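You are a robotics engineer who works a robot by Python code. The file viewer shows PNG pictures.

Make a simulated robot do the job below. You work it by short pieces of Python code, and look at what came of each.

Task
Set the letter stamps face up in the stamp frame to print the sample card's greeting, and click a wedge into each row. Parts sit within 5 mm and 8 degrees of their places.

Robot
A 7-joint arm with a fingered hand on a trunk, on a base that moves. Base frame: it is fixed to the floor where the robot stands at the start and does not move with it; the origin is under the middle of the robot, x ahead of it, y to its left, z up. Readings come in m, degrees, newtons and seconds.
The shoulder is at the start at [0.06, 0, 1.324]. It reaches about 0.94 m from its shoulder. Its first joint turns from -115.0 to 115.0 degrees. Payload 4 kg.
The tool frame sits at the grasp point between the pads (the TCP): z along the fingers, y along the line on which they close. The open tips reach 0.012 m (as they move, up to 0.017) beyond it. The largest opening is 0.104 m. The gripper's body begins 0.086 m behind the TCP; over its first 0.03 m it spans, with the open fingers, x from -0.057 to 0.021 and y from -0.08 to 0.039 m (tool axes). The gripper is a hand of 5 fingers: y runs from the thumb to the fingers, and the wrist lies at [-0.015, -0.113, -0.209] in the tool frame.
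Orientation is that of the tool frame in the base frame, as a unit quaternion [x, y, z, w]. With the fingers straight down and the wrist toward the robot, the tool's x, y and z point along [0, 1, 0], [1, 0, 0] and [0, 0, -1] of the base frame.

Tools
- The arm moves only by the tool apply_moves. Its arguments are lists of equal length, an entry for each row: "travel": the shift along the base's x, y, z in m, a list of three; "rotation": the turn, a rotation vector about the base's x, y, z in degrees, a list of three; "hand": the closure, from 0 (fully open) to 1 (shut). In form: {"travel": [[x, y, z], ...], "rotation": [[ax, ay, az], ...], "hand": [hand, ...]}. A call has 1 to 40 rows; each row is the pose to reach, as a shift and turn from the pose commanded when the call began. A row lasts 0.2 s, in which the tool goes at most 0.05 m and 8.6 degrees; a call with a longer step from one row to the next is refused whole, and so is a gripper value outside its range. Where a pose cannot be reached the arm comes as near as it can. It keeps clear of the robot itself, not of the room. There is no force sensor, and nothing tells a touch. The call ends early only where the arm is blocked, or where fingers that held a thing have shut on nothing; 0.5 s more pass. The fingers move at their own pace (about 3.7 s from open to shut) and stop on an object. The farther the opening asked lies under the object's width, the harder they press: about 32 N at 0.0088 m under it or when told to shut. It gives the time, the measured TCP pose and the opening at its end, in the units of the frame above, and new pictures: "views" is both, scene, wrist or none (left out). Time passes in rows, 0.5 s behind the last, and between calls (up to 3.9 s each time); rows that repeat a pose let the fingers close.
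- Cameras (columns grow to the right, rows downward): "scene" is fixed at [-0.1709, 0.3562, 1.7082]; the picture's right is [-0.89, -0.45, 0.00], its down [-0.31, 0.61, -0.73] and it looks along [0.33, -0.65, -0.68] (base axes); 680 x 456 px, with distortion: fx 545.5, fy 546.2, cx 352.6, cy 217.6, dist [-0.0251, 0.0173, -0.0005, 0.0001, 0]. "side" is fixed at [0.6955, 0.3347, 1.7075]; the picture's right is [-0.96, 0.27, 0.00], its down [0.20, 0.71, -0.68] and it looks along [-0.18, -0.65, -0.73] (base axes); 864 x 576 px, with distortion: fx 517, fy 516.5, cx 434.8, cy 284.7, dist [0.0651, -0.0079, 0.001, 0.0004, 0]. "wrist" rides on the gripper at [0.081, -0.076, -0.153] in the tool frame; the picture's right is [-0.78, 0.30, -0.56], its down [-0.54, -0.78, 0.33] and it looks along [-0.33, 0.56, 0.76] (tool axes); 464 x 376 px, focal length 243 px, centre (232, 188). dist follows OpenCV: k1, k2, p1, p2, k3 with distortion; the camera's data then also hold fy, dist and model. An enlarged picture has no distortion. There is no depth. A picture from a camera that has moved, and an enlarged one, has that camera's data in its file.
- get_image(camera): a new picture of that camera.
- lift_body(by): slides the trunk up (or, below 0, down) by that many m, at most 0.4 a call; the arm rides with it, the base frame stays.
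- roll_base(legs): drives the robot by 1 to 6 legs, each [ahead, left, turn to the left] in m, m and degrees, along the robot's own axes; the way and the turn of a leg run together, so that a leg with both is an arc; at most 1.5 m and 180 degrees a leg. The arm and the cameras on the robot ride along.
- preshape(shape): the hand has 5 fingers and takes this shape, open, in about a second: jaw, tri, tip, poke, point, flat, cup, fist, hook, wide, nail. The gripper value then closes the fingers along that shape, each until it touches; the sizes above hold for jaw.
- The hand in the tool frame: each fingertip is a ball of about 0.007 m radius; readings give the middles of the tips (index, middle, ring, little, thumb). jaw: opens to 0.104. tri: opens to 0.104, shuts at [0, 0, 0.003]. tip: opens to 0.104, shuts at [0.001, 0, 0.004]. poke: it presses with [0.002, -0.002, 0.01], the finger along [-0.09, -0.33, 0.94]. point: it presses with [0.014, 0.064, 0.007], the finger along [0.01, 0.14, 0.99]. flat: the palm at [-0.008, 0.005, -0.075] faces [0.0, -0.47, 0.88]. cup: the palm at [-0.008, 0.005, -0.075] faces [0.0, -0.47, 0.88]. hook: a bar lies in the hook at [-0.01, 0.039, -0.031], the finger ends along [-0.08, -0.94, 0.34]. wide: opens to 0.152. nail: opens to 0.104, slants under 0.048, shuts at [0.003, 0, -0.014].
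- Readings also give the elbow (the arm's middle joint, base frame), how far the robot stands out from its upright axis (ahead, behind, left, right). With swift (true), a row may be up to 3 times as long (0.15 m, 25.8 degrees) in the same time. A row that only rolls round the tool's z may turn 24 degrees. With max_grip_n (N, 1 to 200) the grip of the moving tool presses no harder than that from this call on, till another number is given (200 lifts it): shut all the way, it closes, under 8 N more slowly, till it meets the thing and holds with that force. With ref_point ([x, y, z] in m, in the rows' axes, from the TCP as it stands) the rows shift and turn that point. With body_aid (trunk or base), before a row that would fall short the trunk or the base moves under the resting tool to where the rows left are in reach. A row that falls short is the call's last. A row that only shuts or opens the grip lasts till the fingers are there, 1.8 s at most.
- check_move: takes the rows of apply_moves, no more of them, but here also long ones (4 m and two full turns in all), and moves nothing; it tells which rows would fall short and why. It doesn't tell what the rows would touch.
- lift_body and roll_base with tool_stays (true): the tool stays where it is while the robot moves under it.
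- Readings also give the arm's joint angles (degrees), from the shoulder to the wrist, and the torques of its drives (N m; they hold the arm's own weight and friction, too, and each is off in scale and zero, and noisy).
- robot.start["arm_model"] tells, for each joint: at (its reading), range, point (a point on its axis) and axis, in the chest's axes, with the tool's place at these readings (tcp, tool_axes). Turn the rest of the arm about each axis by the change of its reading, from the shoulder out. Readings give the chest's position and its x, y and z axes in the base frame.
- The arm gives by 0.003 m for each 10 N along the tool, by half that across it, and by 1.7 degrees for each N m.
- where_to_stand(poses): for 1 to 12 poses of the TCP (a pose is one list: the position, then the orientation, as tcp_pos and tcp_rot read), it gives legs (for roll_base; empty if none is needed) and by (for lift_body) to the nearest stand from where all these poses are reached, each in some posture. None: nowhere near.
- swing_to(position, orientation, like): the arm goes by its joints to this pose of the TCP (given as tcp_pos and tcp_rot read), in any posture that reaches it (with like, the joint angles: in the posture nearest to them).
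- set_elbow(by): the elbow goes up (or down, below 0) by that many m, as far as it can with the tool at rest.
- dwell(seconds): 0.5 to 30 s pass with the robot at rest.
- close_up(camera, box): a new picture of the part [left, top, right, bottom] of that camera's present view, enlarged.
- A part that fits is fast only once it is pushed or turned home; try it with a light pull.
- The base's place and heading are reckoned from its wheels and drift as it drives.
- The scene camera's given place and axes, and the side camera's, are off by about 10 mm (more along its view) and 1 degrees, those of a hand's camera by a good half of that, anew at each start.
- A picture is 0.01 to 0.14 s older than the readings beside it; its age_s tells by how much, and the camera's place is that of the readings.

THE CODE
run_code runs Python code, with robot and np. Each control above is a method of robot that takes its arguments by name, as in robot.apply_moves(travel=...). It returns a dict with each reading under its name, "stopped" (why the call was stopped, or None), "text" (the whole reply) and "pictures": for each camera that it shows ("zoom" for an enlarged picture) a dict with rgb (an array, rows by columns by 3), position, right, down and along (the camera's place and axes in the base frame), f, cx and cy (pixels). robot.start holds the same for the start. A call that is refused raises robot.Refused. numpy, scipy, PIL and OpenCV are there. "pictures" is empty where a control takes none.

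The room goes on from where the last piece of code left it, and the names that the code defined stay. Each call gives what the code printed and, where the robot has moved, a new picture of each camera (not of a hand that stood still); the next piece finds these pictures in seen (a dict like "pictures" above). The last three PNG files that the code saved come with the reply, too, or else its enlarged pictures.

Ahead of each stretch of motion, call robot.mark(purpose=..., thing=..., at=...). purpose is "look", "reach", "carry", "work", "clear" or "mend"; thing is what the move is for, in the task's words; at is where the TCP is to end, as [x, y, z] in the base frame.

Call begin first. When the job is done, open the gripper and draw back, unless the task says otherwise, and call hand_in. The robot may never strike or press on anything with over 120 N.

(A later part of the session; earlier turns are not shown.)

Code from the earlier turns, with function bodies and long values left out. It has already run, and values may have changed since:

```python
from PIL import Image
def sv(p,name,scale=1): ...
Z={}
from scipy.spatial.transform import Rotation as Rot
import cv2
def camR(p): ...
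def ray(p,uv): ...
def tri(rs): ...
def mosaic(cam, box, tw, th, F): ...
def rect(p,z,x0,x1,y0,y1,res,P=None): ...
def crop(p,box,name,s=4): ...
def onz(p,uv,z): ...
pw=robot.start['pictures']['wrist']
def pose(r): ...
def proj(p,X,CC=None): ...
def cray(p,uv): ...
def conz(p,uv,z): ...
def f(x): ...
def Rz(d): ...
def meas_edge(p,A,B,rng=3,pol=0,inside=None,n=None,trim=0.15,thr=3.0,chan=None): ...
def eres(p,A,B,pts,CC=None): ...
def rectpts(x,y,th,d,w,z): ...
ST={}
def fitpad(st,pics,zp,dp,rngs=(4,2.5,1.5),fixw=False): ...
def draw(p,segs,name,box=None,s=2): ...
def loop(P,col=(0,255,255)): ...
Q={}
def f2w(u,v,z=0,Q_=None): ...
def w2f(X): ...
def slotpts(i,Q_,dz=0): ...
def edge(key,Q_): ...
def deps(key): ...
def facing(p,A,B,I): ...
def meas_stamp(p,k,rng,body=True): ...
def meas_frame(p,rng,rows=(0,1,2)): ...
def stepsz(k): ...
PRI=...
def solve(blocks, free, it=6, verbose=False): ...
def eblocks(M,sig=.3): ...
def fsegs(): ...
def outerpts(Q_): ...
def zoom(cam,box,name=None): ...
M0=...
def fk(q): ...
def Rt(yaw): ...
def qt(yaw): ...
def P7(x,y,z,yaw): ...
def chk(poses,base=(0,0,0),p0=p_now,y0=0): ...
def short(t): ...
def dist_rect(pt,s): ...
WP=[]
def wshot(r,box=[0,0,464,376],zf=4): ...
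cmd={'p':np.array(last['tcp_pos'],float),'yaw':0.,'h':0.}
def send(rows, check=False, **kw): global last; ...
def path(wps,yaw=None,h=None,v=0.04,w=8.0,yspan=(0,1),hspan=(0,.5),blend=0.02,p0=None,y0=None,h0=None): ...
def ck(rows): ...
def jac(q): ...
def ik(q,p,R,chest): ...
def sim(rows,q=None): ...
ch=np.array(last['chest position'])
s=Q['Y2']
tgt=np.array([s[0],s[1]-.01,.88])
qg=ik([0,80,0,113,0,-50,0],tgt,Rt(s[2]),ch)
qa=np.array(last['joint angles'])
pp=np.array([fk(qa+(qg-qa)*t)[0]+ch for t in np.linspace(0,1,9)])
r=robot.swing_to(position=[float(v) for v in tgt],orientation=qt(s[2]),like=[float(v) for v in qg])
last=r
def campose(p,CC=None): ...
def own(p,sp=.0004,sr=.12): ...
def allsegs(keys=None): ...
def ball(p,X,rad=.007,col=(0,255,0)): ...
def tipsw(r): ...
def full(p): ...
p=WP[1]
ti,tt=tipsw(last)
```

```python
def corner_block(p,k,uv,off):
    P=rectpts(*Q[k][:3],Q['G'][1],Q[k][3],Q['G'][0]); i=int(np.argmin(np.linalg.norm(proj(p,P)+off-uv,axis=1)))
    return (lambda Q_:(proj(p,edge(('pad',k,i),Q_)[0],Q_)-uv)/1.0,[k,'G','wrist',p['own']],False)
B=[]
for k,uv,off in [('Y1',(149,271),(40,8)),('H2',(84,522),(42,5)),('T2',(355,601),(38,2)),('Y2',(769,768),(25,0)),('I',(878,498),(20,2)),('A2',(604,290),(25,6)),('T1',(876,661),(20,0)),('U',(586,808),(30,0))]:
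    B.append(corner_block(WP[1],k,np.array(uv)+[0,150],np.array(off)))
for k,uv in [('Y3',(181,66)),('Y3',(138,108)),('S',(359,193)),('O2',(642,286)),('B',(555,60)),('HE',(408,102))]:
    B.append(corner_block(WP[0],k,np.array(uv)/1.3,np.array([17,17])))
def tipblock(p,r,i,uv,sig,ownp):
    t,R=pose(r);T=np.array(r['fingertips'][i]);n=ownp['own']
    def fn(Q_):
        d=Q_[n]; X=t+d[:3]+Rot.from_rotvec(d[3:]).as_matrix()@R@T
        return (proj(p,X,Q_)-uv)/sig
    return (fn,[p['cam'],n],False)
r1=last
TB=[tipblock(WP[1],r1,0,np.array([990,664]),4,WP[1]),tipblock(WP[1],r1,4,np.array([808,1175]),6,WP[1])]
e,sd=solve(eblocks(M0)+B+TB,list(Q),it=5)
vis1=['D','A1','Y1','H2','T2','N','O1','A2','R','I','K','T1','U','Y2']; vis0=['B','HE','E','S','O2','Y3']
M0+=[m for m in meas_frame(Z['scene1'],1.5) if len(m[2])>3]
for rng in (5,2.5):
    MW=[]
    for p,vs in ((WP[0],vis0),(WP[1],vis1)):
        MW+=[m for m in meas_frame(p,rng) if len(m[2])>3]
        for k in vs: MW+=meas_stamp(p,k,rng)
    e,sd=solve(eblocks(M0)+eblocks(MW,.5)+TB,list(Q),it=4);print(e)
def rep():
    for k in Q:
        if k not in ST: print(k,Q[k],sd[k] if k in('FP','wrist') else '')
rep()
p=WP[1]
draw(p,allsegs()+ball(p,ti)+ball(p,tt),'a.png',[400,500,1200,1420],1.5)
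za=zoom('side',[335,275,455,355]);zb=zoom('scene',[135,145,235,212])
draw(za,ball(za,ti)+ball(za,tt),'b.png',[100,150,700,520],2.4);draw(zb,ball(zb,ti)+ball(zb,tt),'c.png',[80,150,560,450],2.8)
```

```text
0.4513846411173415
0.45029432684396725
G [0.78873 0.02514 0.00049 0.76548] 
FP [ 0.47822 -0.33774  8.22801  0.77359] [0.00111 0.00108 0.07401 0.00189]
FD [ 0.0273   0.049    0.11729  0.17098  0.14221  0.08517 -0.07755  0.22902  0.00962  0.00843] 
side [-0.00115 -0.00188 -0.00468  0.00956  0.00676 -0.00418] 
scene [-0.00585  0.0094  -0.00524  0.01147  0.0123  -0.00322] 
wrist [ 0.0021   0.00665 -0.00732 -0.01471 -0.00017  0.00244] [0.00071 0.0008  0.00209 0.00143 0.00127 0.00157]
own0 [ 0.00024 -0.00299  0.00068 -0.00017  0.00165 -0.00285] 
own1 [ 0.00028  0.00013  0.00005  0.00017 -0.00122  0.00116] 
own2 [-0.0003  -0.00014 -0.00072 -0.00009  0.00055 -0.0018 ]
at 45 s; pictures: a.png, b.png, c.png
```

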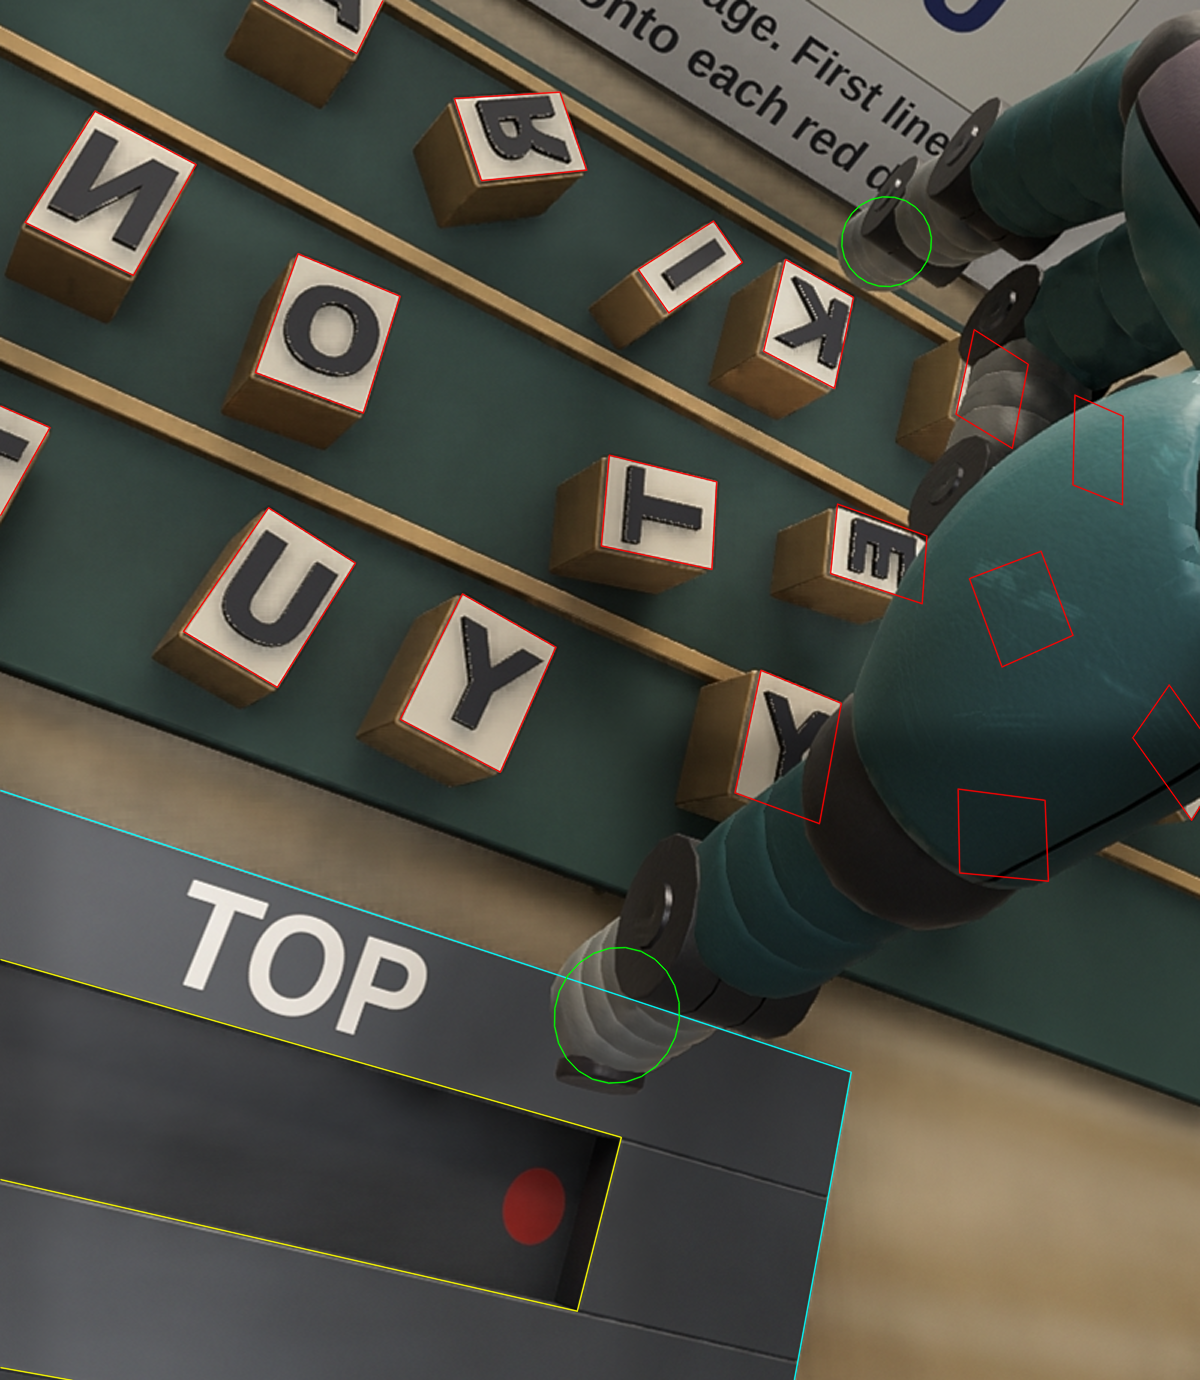

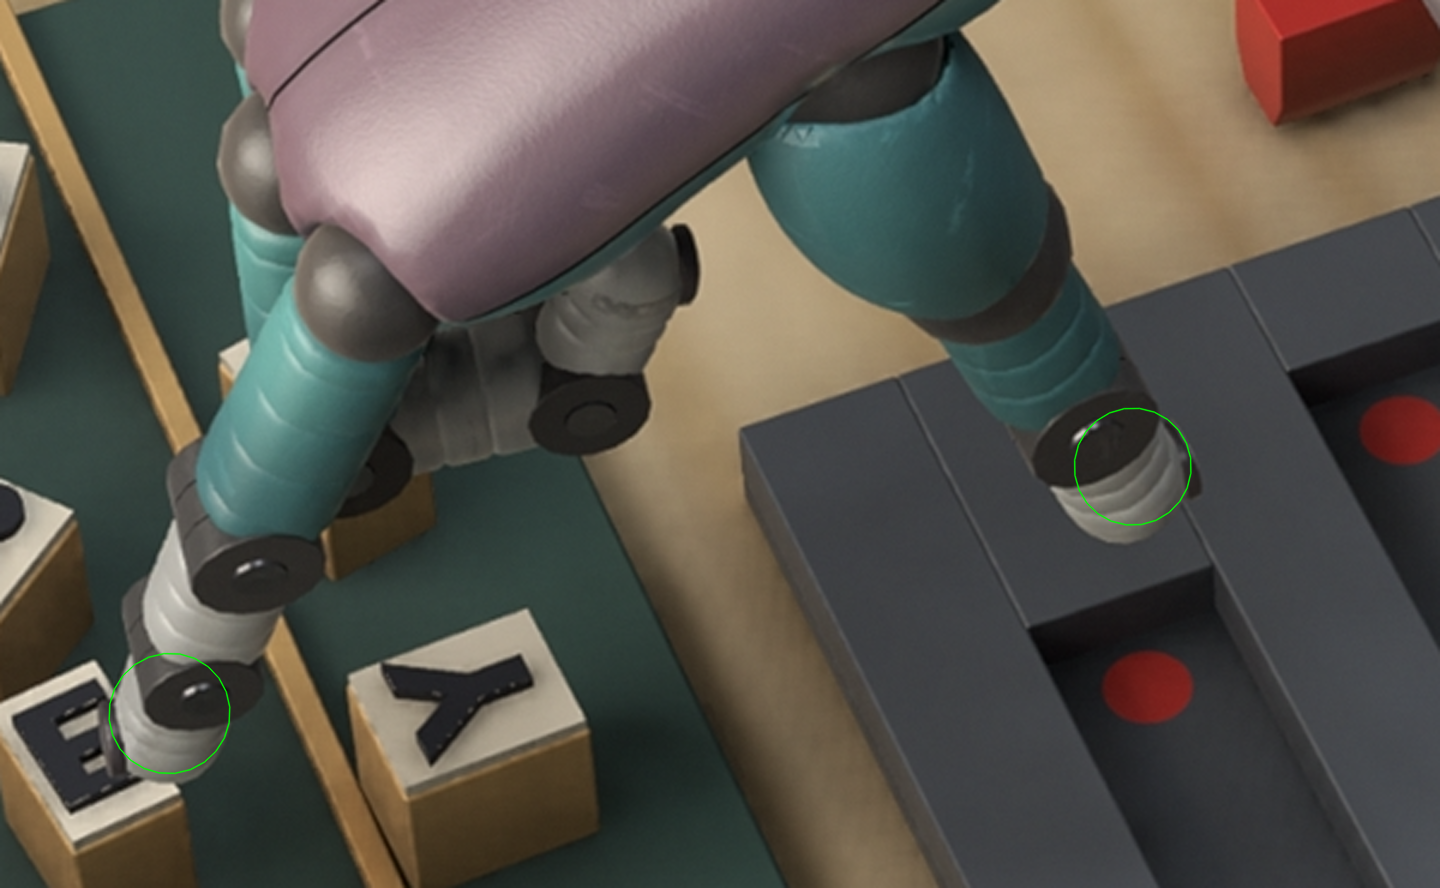

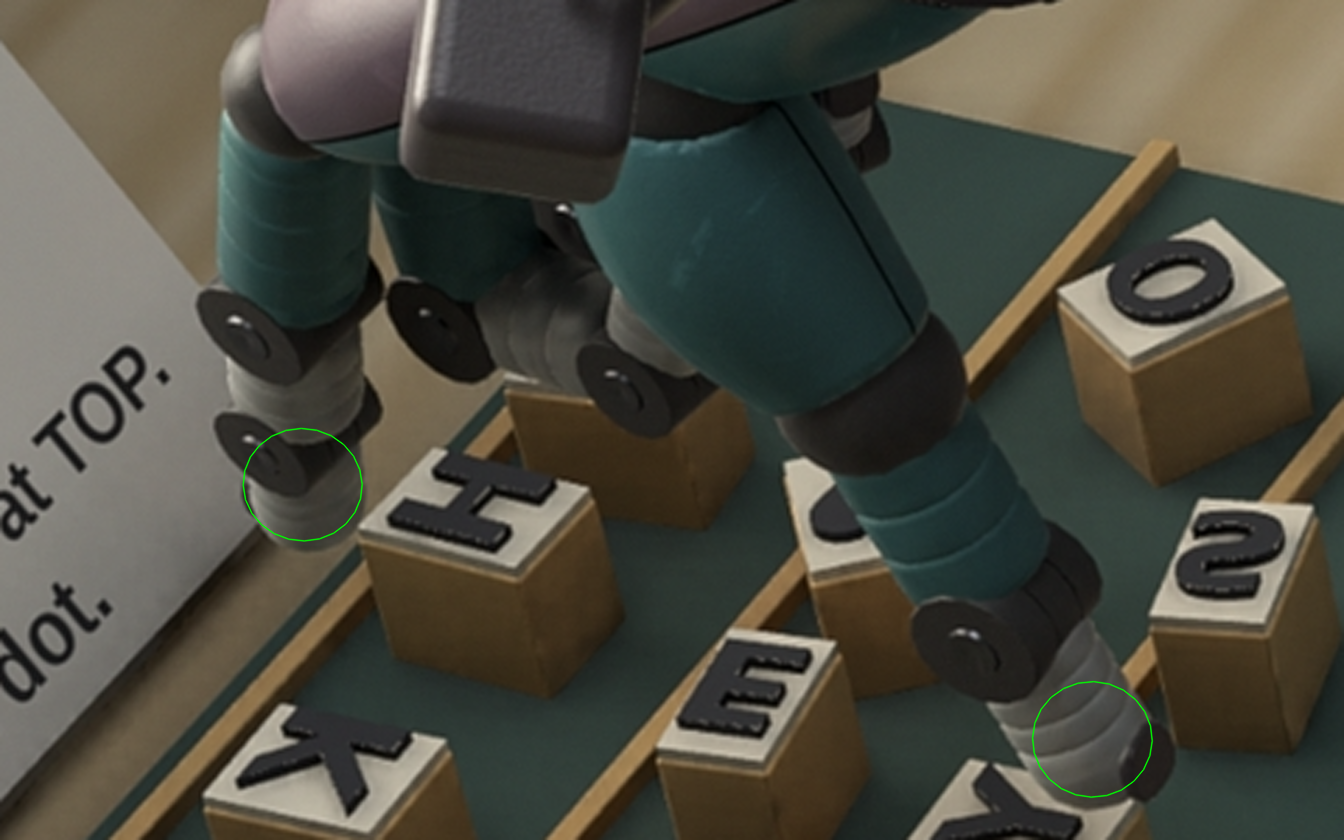

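```python
TB+=[tipblock(za,r1,0,np.array([167,724])/2.4+[100,150],2,WP[1]),tipblock(za,r1,4,np.array([1125,477])/2.4+[100,150],2,WP[1]),tipblock(zb,r1,0,np.array([305,494])/2.8+[80,150],2,WP[1]),tipblock(zb,r1,4,np.array([1088,744])/2.8+[80,150],2,WP[1])]
e,sd=solve(eblocks(M0)+eblocks(MW,.5)+TB,list(Q),it=4);rep()
s=Q['Y2'];print(s)
robot.mark(purpose='reach',thing='letter stamp Y',at=[float(s[0]),float(s[1]),0.788])
rows=path([[s[0],s[1],Q['G'][0]+.025]],yaw=s[2],h=.62,hspan=(0,.9),v=.01);print(len(rows))
r=send(rows);print(r['text'])
p=wshot(r,[60,60,300,376],3);own(p);ti,tt=tipsw(r)
draw(p,allsegs()+ball(p,ti)+ball(p,tt,.008),'a.png',full(p),1.3)
def look(cam,X,half=40):
    ps=robot.start['pictures'][cam]; o,R=campose({**ps,'cam':cam}); c=(np.array(X)-o)@R; x,y=c[:2]/c[2]; k=1+ps['dist'][0]*(x*x+y*y)
    u,v=x*k*ps['f']+ps['cx'],y*k*ps['f']+ps['cy']; w=72 if cam=='side' else 56.7
    return zoom(cam,[u-w,v-w*2/3,u+w,v+w*2/3])
def around(p,X,hw,hh=None):
    u=proj(p,X); hh=hh or hw; return [u[0]-hw,u[1]-hh,u[0]+hw,u[1]+hh]
za=look('side',cmd['p']);zb=look('scene',cmd['p'])
draw(za,ball(za,ti)+ball(za,tt,.008),'b.png',around(za,cmd['p'],170,140),3);draw(zb,ball(zb,ti)+ball(zb,tt,.008),'c.png',around(zb,cmd['p'],150,120),3.4)
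```

```text
G [0.78976 0.02514 0.00049 0.7665 ] 
FP [ 0.47727 -0.33759  8.22346  0.77463] [0.00048 0.00061 0.07274 0.00073]
FD [ 0.0273   0.049    0.1173   0.17099  0.14222  0.08514 -0.07755  0.22904  0.00962  0.00843] 
side [-0.00037 -0.00269 -0.00548  0.00956  0.00691 -0.00413] 
scene [-0.00517  0.00898 -0.0065   0.01144  0.0124  -0.00317] 
wrist [ 0.00225  0.00695 -0.00872 -0.01476 -0.00004  0.00263] [0.00038 0.00049 0.00074 0.00141 0.00125 0.00152]
own0 [ 0.00024 -0.00297  0.00069 -0.00016  0.00177 -0.00276] 
own1 [ 0.00025  0.00012  0.00005  0.00014 -0.00112  0.00122] 
own2 [-0.00026 -0.00013 -0.00074 -0.00005  0.00067 -0.00168] 
[ 0.60145 -0.31976  2.05405  0.02055]
7
t 47.8 tcp [ 0.6008 -0.3194  0.8148] err mm [-0.7  0.4  0. ] rot err [-0.17  0.32  0.05] open 0.0348 tips [-0.0002  0.0223  0.004 ] [ 0.0001 -0.0234  0.0029] q [1.3, 83.0, 0.1, 108.8, -2.8, -48.6, -0.9] 
t: 47.8
tcp_pos: [0.6008, -0.3194, 0.8148]
tcp_rot: [0.694, 0.72, -0.003, -0.001]
opening: 0.0348
shape: tip
fingertips: [[-0.0002, 0.0223, 0.004], [-0.0093, -0.0043, -0.0469], [-0.0257, -0.0074, -0.0544], [-0.036, -0.0078, -0.0621], [0.0001, -0.0234, 0.0029]]
joint angles: [1.3, 83.0, 0.1, 108.8, -2.8, -48.6, -0.9]
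joint torques: [1.25, -20.48, 1.11, 1.96, -0.02, -0.52, -0.17]
elbow: [0.562, -0.3418, 1.368]
joints allow a turn about the tool's z of: [340.0, -330.0]
trunk travel left (down, up): [-0.904, 0.086]
robot x, y, heading: [0.1493, -0.3334, 0.0]
stands out: [0.498, 0.276, 0.276, 0.276]
chest position: [0.1549, -0.3329, 1.3237]
chest axes: [[1.0, 0.0008, -0.0017], [-0.0008, 1.0, -0.0006], [0.0017, 0.0006, 1.0]]
at 48 s; pictures: scene, wrist, side, a.png, b.png, c.png
```

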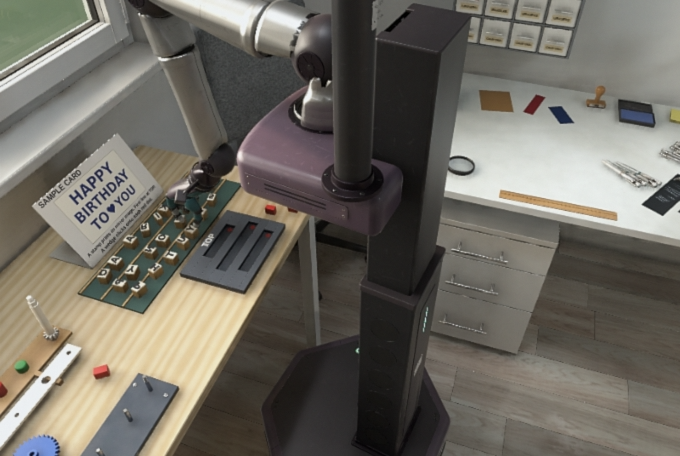

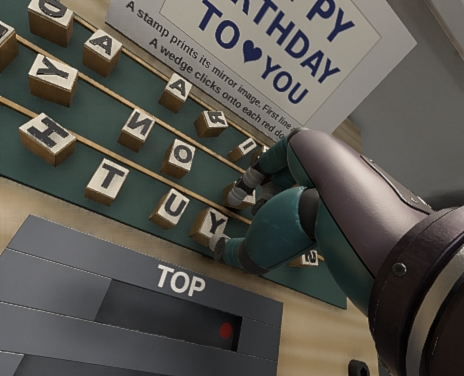

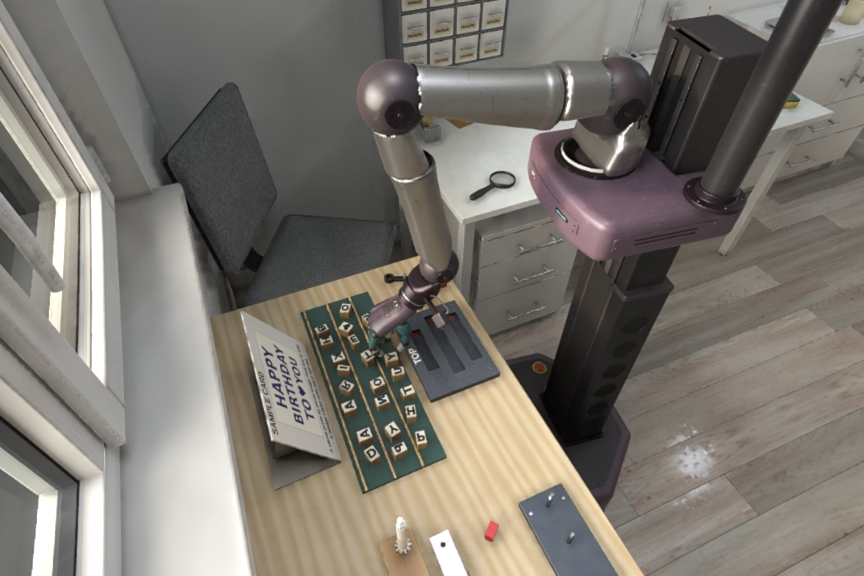

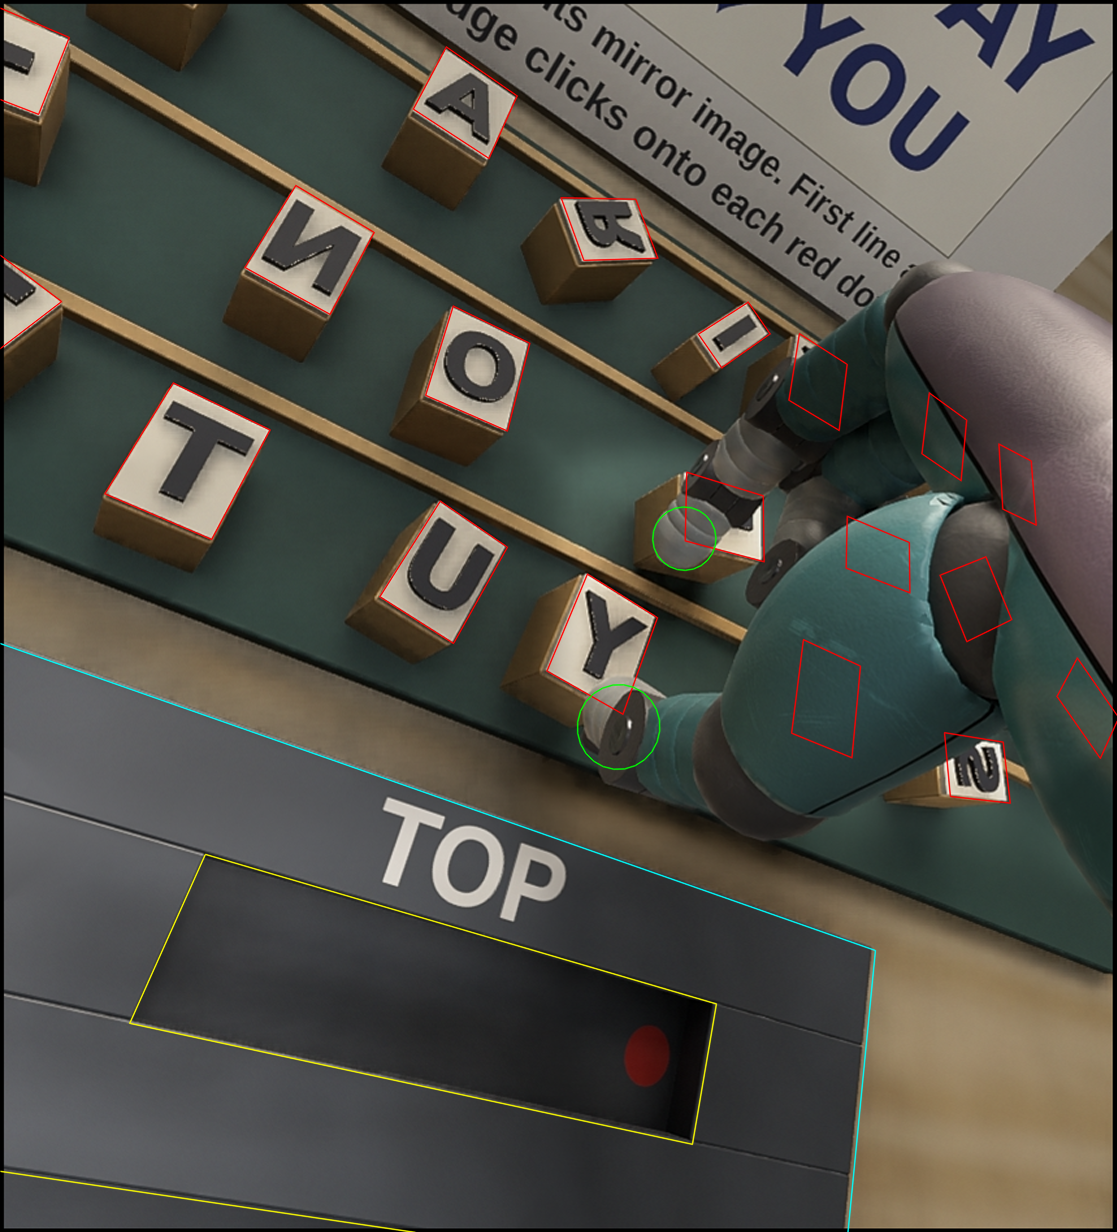

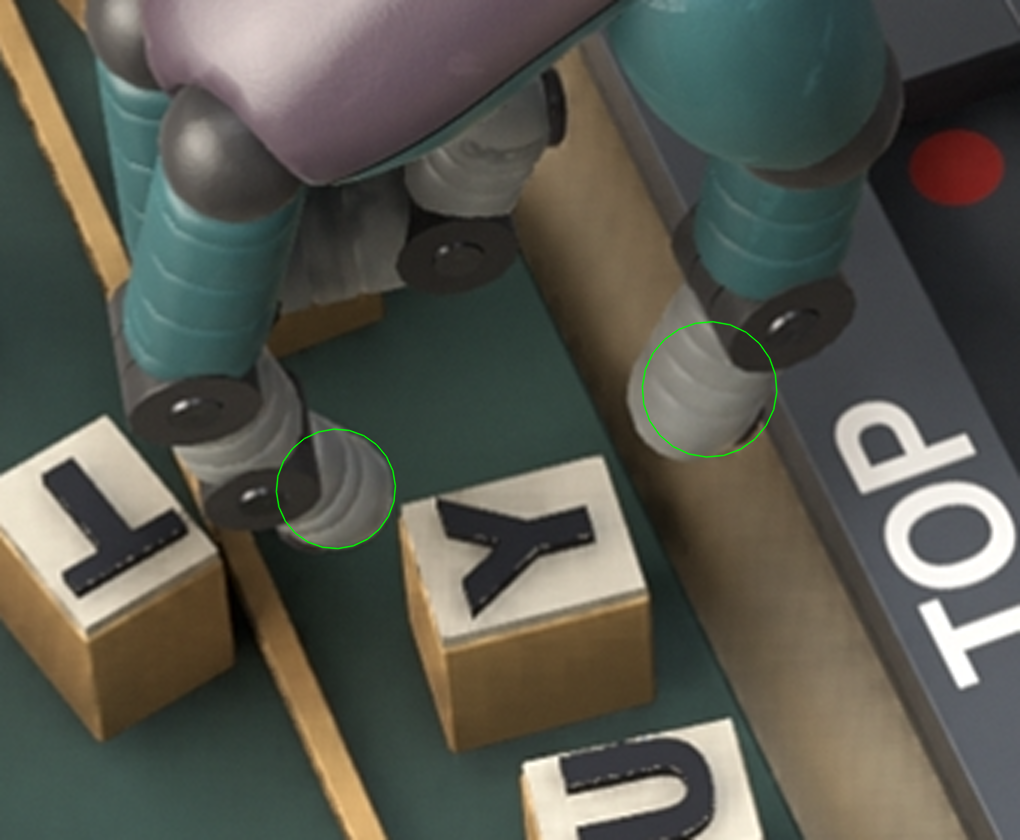

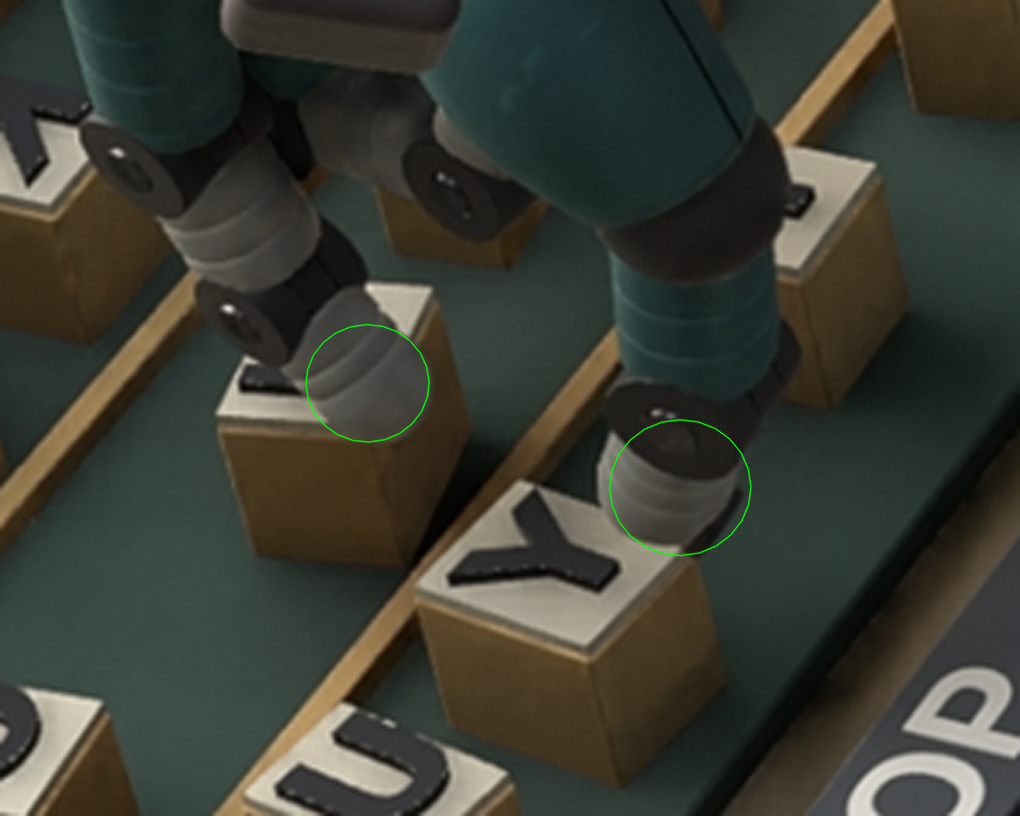

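```python
def locate(p,vs,rngs=(5,2.5),frame=True,rows=(0,1,2)):
    for rng in rngs:
        M=[m for m in meas_frame(p,rng,rows) if len(m[2])>3] if frame else []
        for k in vs: M+=meas_stamp(p,k,rng)
        e,_=solve(eblocks(M,.5),[p['own']],it=3)
    return M,e
M,e=locate(p,['T2','N','O1','A2','R','I','U']);MW+=M;print(Q[p['own']],e)
r2=last
TB=TB[:1]+[TB[2],TB[4]]
TB+=[tipblock(za,r2,0,proj(za,ti)+[-.3,.7],1.5,p),tipblock(zb,r2,0,proj(zb,ti)+[0,.5],1.5,p),tipblock(p,r2,0,proj(p,ti)+[2,-2.5],2.5,p)]
e,sd=solve(eblocks(M0)+eblocks(MW,.5)+TB,list(Q),it=3);rep()
s=Q['Y2'];ZG=Q['G'][3]+.0216
def ay(y): return np.array([np.cos(np.radians(y)),np.sin(np.radians(y)),0])
g=np.array([s[0],s[1],ZG])
rows=path([g],yaw=s[2],h=.58,hspan=(0,.2),v=.01)
r=send(rows+[(g,s[2],.58),(g,s[2],1)],max_grip_n=10);print(r['text'])
def views(X,extra=[],keys=None):
    global za,zb,pw
    pw=wshot(last,[130,140,290,350],3);own(pw);ti,tt=tipsw(last)
    za=look('side',X);zb=look('scene',X)
    ims=[draw(q,extra+ball(q,ti),None,around(q,X,hw),600/(2*hw)) for q,hw in((pw,150),(za,110),(zb,110))]
    Image.fromarray(np.hstack([cv2.resize(i,(600,600)) for i in ims])).save('a.png')
def boxsegs(s,zb_,col=(255,0,0)):
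    return loop(rectpts(*s[:3],Q['G'][1],s[3],zb_+Q['G'][0]-Q['G'][3]),col)
views(g,boxsegs(s,Q['G'][3]))
```

```text
[-0.0005  -0.00009  0.00122 -0.00056  0.00045 -0.00058] 0.39203589590762267
G [0.78986 0.02517 0.00049 0.76659] 
FP [ 0.47709 -0.33762  8.21599  0.77475] [0.00044 0.00054 0.06709 0.00066]
FD [ 0.02735  0.04905  0.11746  0.17118  0.14238  0.08519 -0.07763  0.22928  0.00964  0.00844] 
side [-0.00046 -0.00295 -0.00679  0.00957  0.00711 -0.00401] 
scene [-0.00499  0.00893 -0.00807  0.01145  0.01262 -0.00305] 
wrist [ 0.00259  0.00695 -0.00953 -0.01528  0.00012  0.00262] [0.00036 0.00044 0.00073 0.00125 0.0011  0.00137]
own0 [ 0.00012 -0.00282  0.00048  0.00006  0.00157 -0.00268] 
own1 [ 0.0002  -0.00003 -0.00006  0.00006 -0.00129  0.00121] 
own2 [ 0.00002 -0.00001 -0.00115  0.00021  0.00036 -0.00159] 
own3 [-0.00023  0.00004  0.00074 -0.00042  0.00019 -0.00056] 
t 51.0 tcp [ 0.6014 -0.3199  0.789 ] err mm [-0.  -0.1  0.8] rot err [-0.17  0.32  0.07] open 0.0239 tips [0.0007 0.0178 0.0043] [ 0.0008 -0.0186  0.0031] q [1.3, 87.2, 0.0, 105.0, -2.8, -49.0, -1.0] 
t: 51.0
tcp_pos: [0.6014, -0.3199, 0.789]
tcp_rot: [0.694, 0.72, -0.003, -0.001]
opening: 0.0239
shape: tip
fingertips: [[0.0007, 0.0178, 0.0043], [-0.0067, -0.0028, -0.053], [-0.024, -0.0081, -0.061], [-0.0358, -0.0072, -0.0673], [0.0008, -0.0186, 0.0031]]
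joint angles: [1.3, 87.2, 0.0, 105.0, -2.8, -49.0, -1.0]
joint torques: [1.29, -21.38, 0.87, 2.48, -0.03, -0.61, -0.18]
elbow: [0.5628, -0.3429, 1.341]
joints allow a turn about the tool's z of: [340.0, -330.0]
trunk travel left (down, up): [-0.904, 0.086]
robot x, y, heading: [0.1493, -0.3334, 0.0]
stands out: [0.494, 0.276, 0.276, 0.276]
chest position: [0.1549, -0.3329, 1.3236]
chest axes: [[1.0, 0.0008, -0.0017], [-0.0008, 1.0, -0.0006], [0.0017, 0.0006, 1.0]]
at 51 s; pictures: scene, wrist, side, a.png
```

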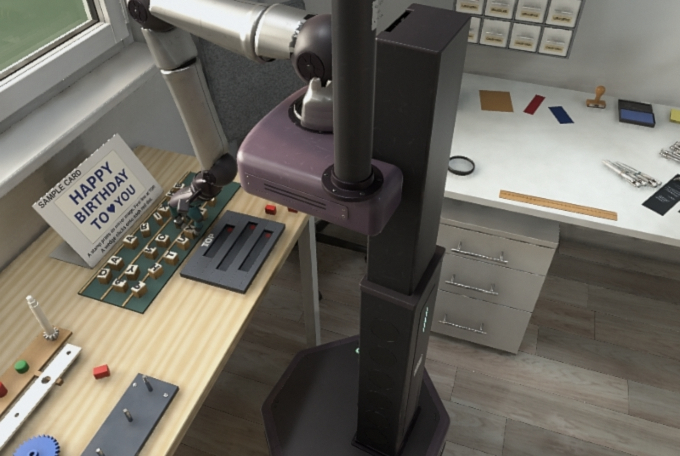

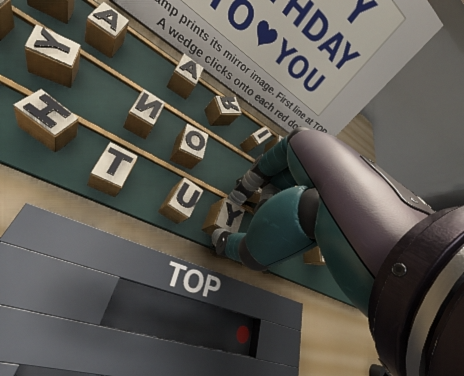

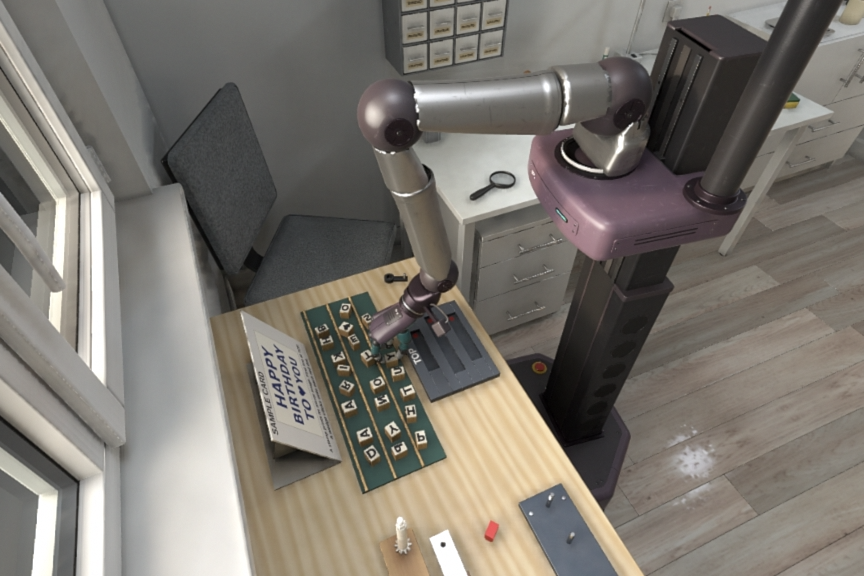

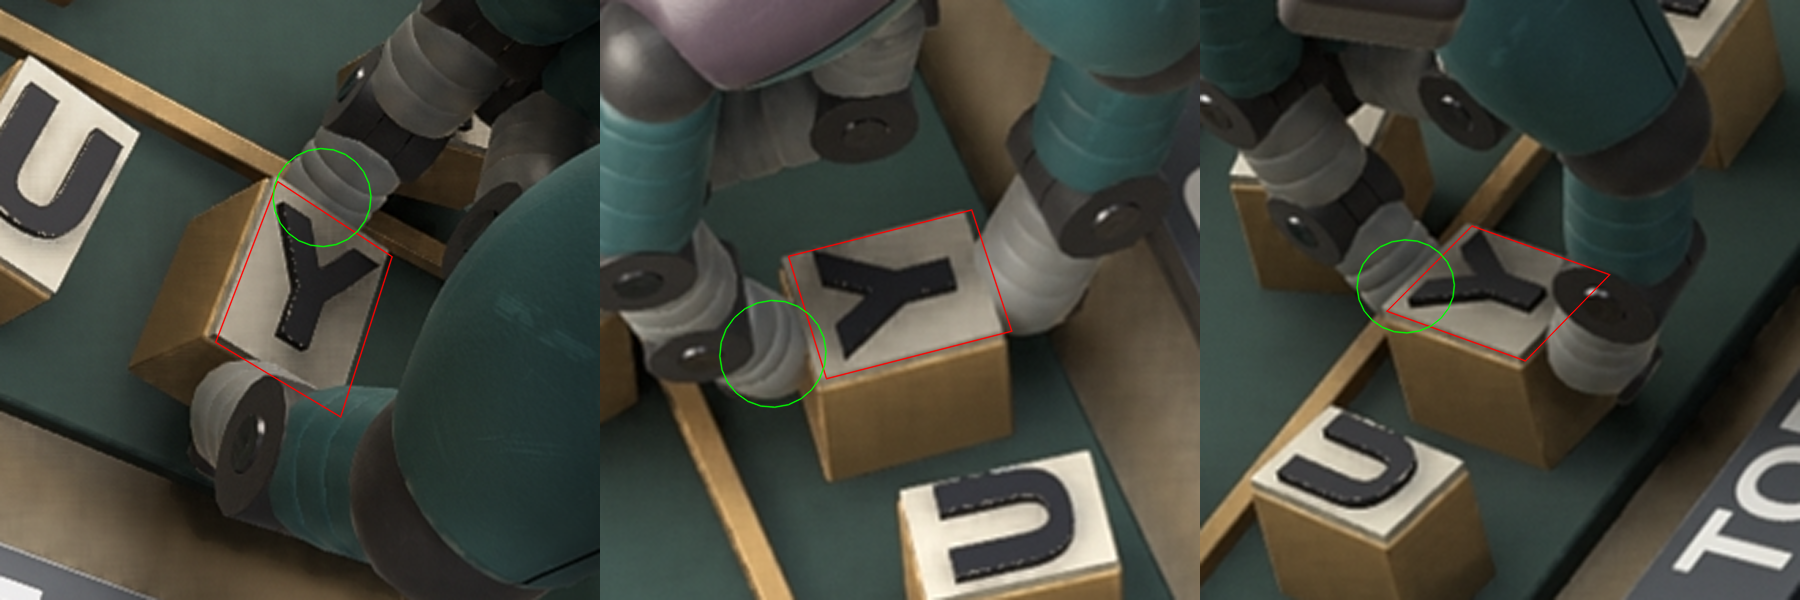

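```python
ROWS=[['Y2','P1','P2','A1','H1'],['Y1','A2','D','H2','T2','R','I','B'],['U','O1','Y3','HE','O2','T1']]
def bw(k): return Q[k][3]+Q['G'][2]
for i,row in enumerate(ROWS): print([round(bw(k)*1000,1) for k in row],sum(bw(k) for k in row),Q['FD'][2+i],Q['FD'][2+i]-sum(bw(k) for k in row))
GAP=.0005
def target(k):
    for i,row in enumerate(ROWS):
        if k in row:
            j=row.index(k); return (1-i)*Q['FD'][1],Q['FD'][2+i]/2-sum(bw(a)+GAP for a in row[:j])-GAP-bw(k)/2
def boxR(b): return Rot.from_rotvec([b[4],b[5],0],degrees=True).as_matrix()@Rz(b[3])
def bedge(key,b,w):
    g=Q['G'];R=boxR(b);t,i=key
    if t=='pad': P=rectpts(0,0,0,g[1],w,g[0]-g[3])
    else: P=rectpts(0,0,0,g[1]+g[2],w+g[2],0)
    A,B,I=(P[i],P[i]+[0,0,.022],P.mean(0)) if t=='vert' else (P[i],P[(i+1)%4],P.mean(0))
    return R@A+b[:3],R@B+b[:3],R@I+b[:3]
def bmeas(p,b,w,rng,body=True):
    out=[];fc=[facing(p,*bedge(('bot',i),b,w)) for i in range(4)]
    for i in range(4):
        A,B,I=bedge(('pad',i),b,w); out.append((p,('pad',i),meas_edge(p,A,B,rng,-1,I,thr=9,trim=.1)))
        if not body: continue
        if fc[i]>.15:
            A,B,I=bedge(('bot',i),b,w); out.append((p,('bot',i),meas_edge(p,A,B,rng,-1,I,thr=5,chan=[1,0,-1])))
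        if fc[i]*fc[i-1]<0 and min(abs(fc[i]),abs(fc[i-1]))>.04:
            A,B,I=bedge(('vert',i),b,w); out.append((p,('vert',i),meas_edge(p,A,B,rng,-1,I,thr=5,chan=[1,0,-1])))
    return [o for o in out if len(o[2])]
def fitbox(b0,w,pics,rngs=(5,3,1.8,1.5),sig=(.002,.002,.002,3,3,3),body=True):
    Q['_b']=np.array(b0,float);PRI['_b']=(np.array(b0,float),np.array(sig))
    for rng in rngs:
        M=[m for p in pics for m in bmeas(p,Q['_b'],w,rng*(1.4 if p['cam']=='wrist' else 1),body)]
        sg=max(.4,rng/4)
        bl=[((lambda Q_,p=p,key=key,m=m:eres(p,*bedge(key,Q_['_b'],w)[:2],m,Q_)/sg),['_b'],True) for p,key,m in M]
        e,sd=solve(bl,['_b'],it=4)
    b=Q.pop('_b'); return b,e*sg,sum(len(m[2]) for m in M)
def bsegs(b,w): return [(*bedge((t,i),b,w)[:2],(255,0,0) if t=='pad' else (0,255,255)) for t in('pad','bot') for i in range(4)]
def ttrue(p):
    d=Q[p['own']];return p['tcp'][0]+d[:3],Rot.from_rotvec(d[3:]).as_matrix()@p['tcp'][1]
M,e=locate(pw,['O1','U']);print(Q[pw['own']],e)
b,e,n=fitbox([s[0],s[1],Q['G'][3],s[2],0,0],s[3],[pw,za,zb]);print(b-[s[0],s[1],Q['G'][3],s[2],0,0],e,n)
t,R=ttrue(pw);print('in hand',R.T@(b[:3]-t))
HOLD=np.array([0.0003,0.0003,.0220])
ZT=.826
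def up(p,z): return np.array([p[0],p[1],z])
def carry(k,flip=0,dv=-.0025,name=None):
    u,v=target(k); yaw=Q['FP'][2]+flip
    hov=f2w(u,v+dv,.003)-Rt(yaw)@HOLD
    robot.mark(purpose='carry',thing='letter stamp '+(name or k[0]),at=[float(x) for x in f2w(u,v,.012)])
    rows=path([up(cmd['p'],ZT+.012),up(hov,ZT+.012),hov],yaw=yaw,yspan=(.2,.8),blend=.02)
    return send(rows)
def held(k,flip=0):
    global za,zb,pw,b
    pw=wshot(last,[130,140,290,350],3);own(pw,.0007,.15)
    t,R=pose(last); X=t+R@HOLD
    za=look('side',X);zb=look('scene',X)
    M,e=locate(pw,[],rngs=(8,4,2));pw['M']=M
    b,e2,n=fitbox([*X,cmd['yaw']-flip,0,0],Q[k][3],[pw,za,zb])
    t,R=ttrue(pw);u,v=target(k)
    l=w2f(b[:3]);tl=Rz(-Q['FP'][2])@np.r_[b[4:],0]
    print('own',np.round(Q[pw['own']]*1000,1),round(e,2),'fit',round(e2,2),n,'| bottom-target mm',np.round((l-[u,v,0])*1000,2),'yaw',round(b[3]-Q['FP'][2],2),'tilt u,v',np.round(tl[:2],2),'| in hand',np.round(R.T@(b[:3]-t)*1000,1),'true-cmd',np.round((t-cmd['p'])*1000,1))
    show(X+[0,0,.008],bsegs(b,Q[k][3])+fsegs())
def show(X,segs,pics=None,name='a.png'):
    ims=[draw(q,segs,None,around(q,X,hw),600/(2*hw)) for q,hw in (pics or((pw,150),(za,110),(zb,110)))]
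    Image.fromarray(np.hstack([cv2.resize(i,(600,600)) for i in ims])).save(name)
carry('Y2');held('Y2')
```

```text
[np.float64(21.1), np.float64(17.7), np.float64(18.0), np.float64(21.5), np.float64(18.8)] 0.0969992453606533 0.11746062381740781 0.02046137845675451
[np.float64(21.0), np.float64(21.5), np.float64(19.7), np.float64(18.9), np.float64(19.4), np.float64(19.0), np.float64(11.8), np.float64(17.7)] 0.14903127057942792 0.17118451400752657 0.022153243428098657
[np.float64(18.1), np.float64(20.6), np.float64(21.0), np.float64(21.7), np.float64(20.6), np.float64(19.4)] 0.12146542426904004 0.14238107576594464 0.020915651496904594
[-0.00021 -0.00029  0.00127 -0.00044  0.00075 -0.00218] 0.41458583291397805
[ 0.00073  0.00012  0.0002  -0.50586  0.54233  0.99811] 0.10361022939708522 160
in hand [0.00053 0.00111 0.02347]
t 53.1 tcp [ 0.5181 -0.285   0.8004] err mm [-0.8  1.2  0.6] rot err [-0.17  0.15 -0.03] open 0.0238 tips [0.0007 0.0178 0.0043] [ 0.0008 -0.0186  0.0031] q [-2.8, 89.9, 1.3, 116.3, -2.3, -63.0, -4.1] 
own [-0.  -0.9  0.1  1.5 -0.6 -0.9] 0.42 fit 0.35 135 | bottom-target mm [ 0.06 -2.8   4.67] yaw -0.79 tilt u,v [-2.73  0.97] | in hand [-0.4  1.2 21.1] true-cmd [-0.8  0.3  0.8]
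at 53 s; pictures: scene, wrist, side, a.png
```

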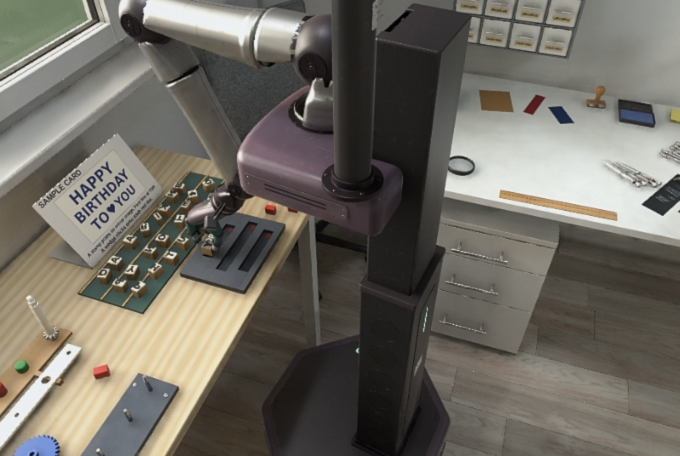

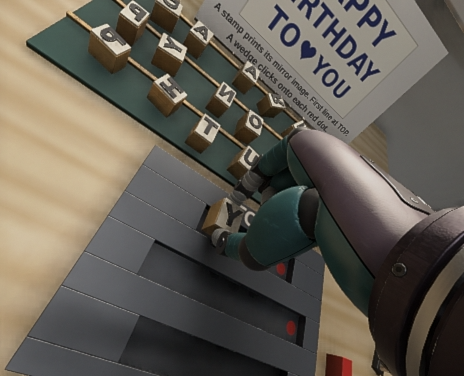

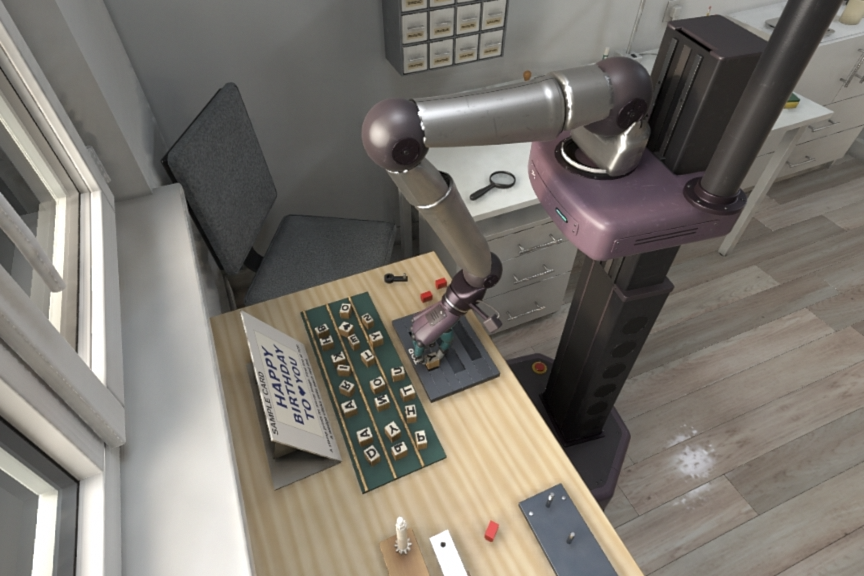

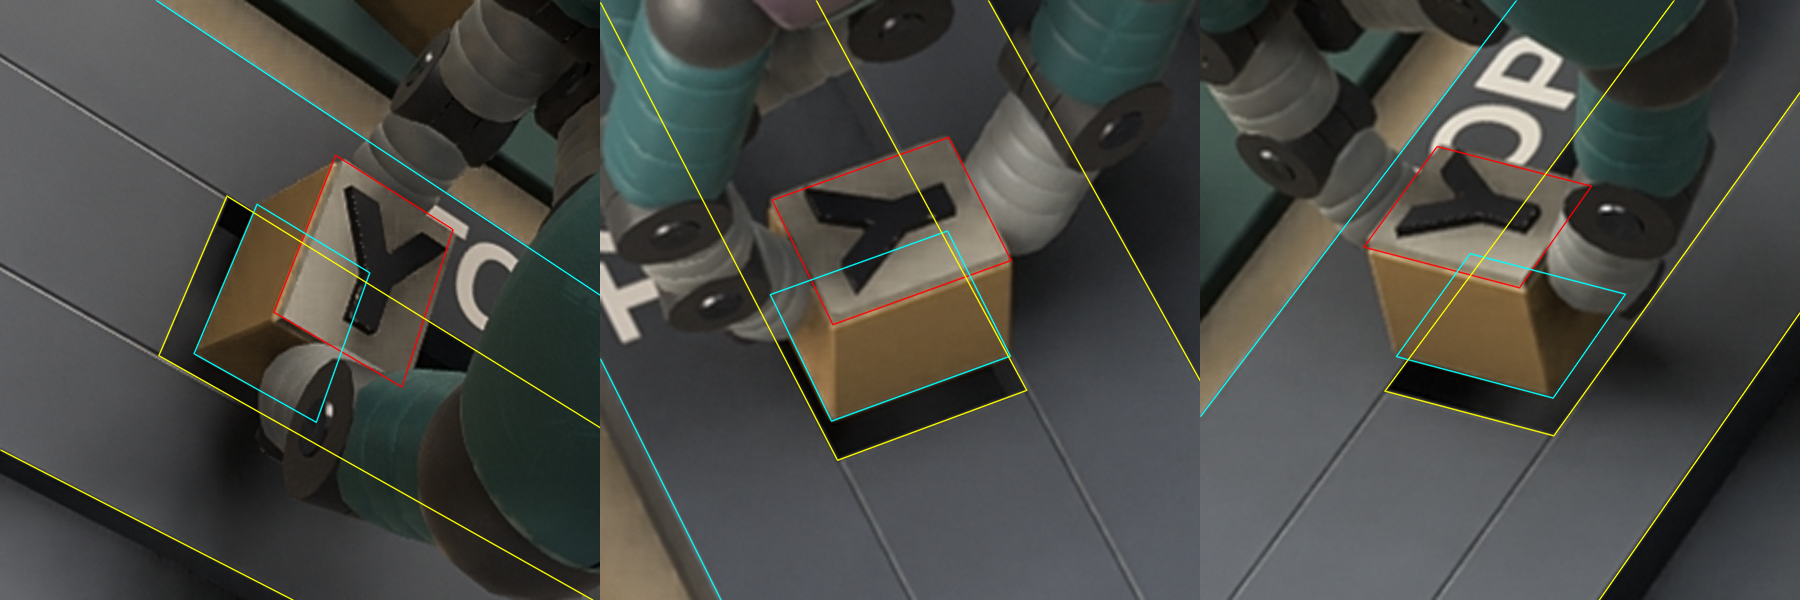

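```python
def score(b,w,pics):
    sc=0
    for p in pics:
        for _,key,m in bmeas(p,b,w,1.5):
            r=eres(p,*bedge(key,b,w)[:2],m); sc+=np.sum(np.exp(-(r/.5)**2))
    return sc
def multifit(t,R,yaw,w,pics,tilts=(0,-6,6,-12,12,18,-18),verbose=False):
    best=None
    for a in tilts:
        rv=R[:,1]*a; piv=t+R@np.array([.0007,.0008,.004]); X=piv+Rot.from_rotvec(rv,degrees=True).apply(R@np.array([0,0,HOLD[2]-.003]))
        b,e,n=fitbox([*X,yaw,rv[0],rv[1]],w,pics,sig=(.003,.003,.003,5,6,6));sc=score(b,w,pics)
        if verbose: print(a,b,round(e,2),n,round(sc))
        if best is None or sc>best[0]: best=(sc,b,e,n)
        if e<.13 and n>120 and not verbose: break
    return best[1:]
t,R=ttrue(pw)
b,e,n=multifit(t,R,cmd['yaw'],Q['Y2'][3],[pw,za,zb],verbose=True)
print(w2f(b[:3])-[*target('Y2'),0],R.T@(b[:3]-t))
show(b[:3]+[0,0,.01],bsegs(b,Q['Y2'][3]));show(b[:3]+[0,0,.01],[],name='b.png')
```

```text
0 [ 0.5193  -0.2862   0.77934  7.32883 -2.87916  0.63684] 0.31 130 72
-6 [ 0.5193  -0.28619  0.77936  7.3573  -2.87202  0.61299] 0.32 131 72
6 [ 0.5193  -0.2862   0.77934  7.3313  -2.87445  0.63644] 0.32 130 72
-12 [ 0.51931 -0.28595  0.77922  7.72327  0.57982  0.7882 ] 0.26 161 108
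12 [ 0.5193  -0.28594  0.77923  7.7034   0.58468  0.79201] 0.27 160 108
18 [ 0.51931 -0.28594  0.77922  7.72211  0.59148  0.787  ] 0.26 161 108
-18 [ 0.51927 -0.28616  0.77943  7.41503 -2.85756  0.57658] 0.37 135 70
[ 0.00012 -0.00259  0.00447] [-0.0002   0.00125  0.02131]
at 53 s; pictures: a.png, b.png
```

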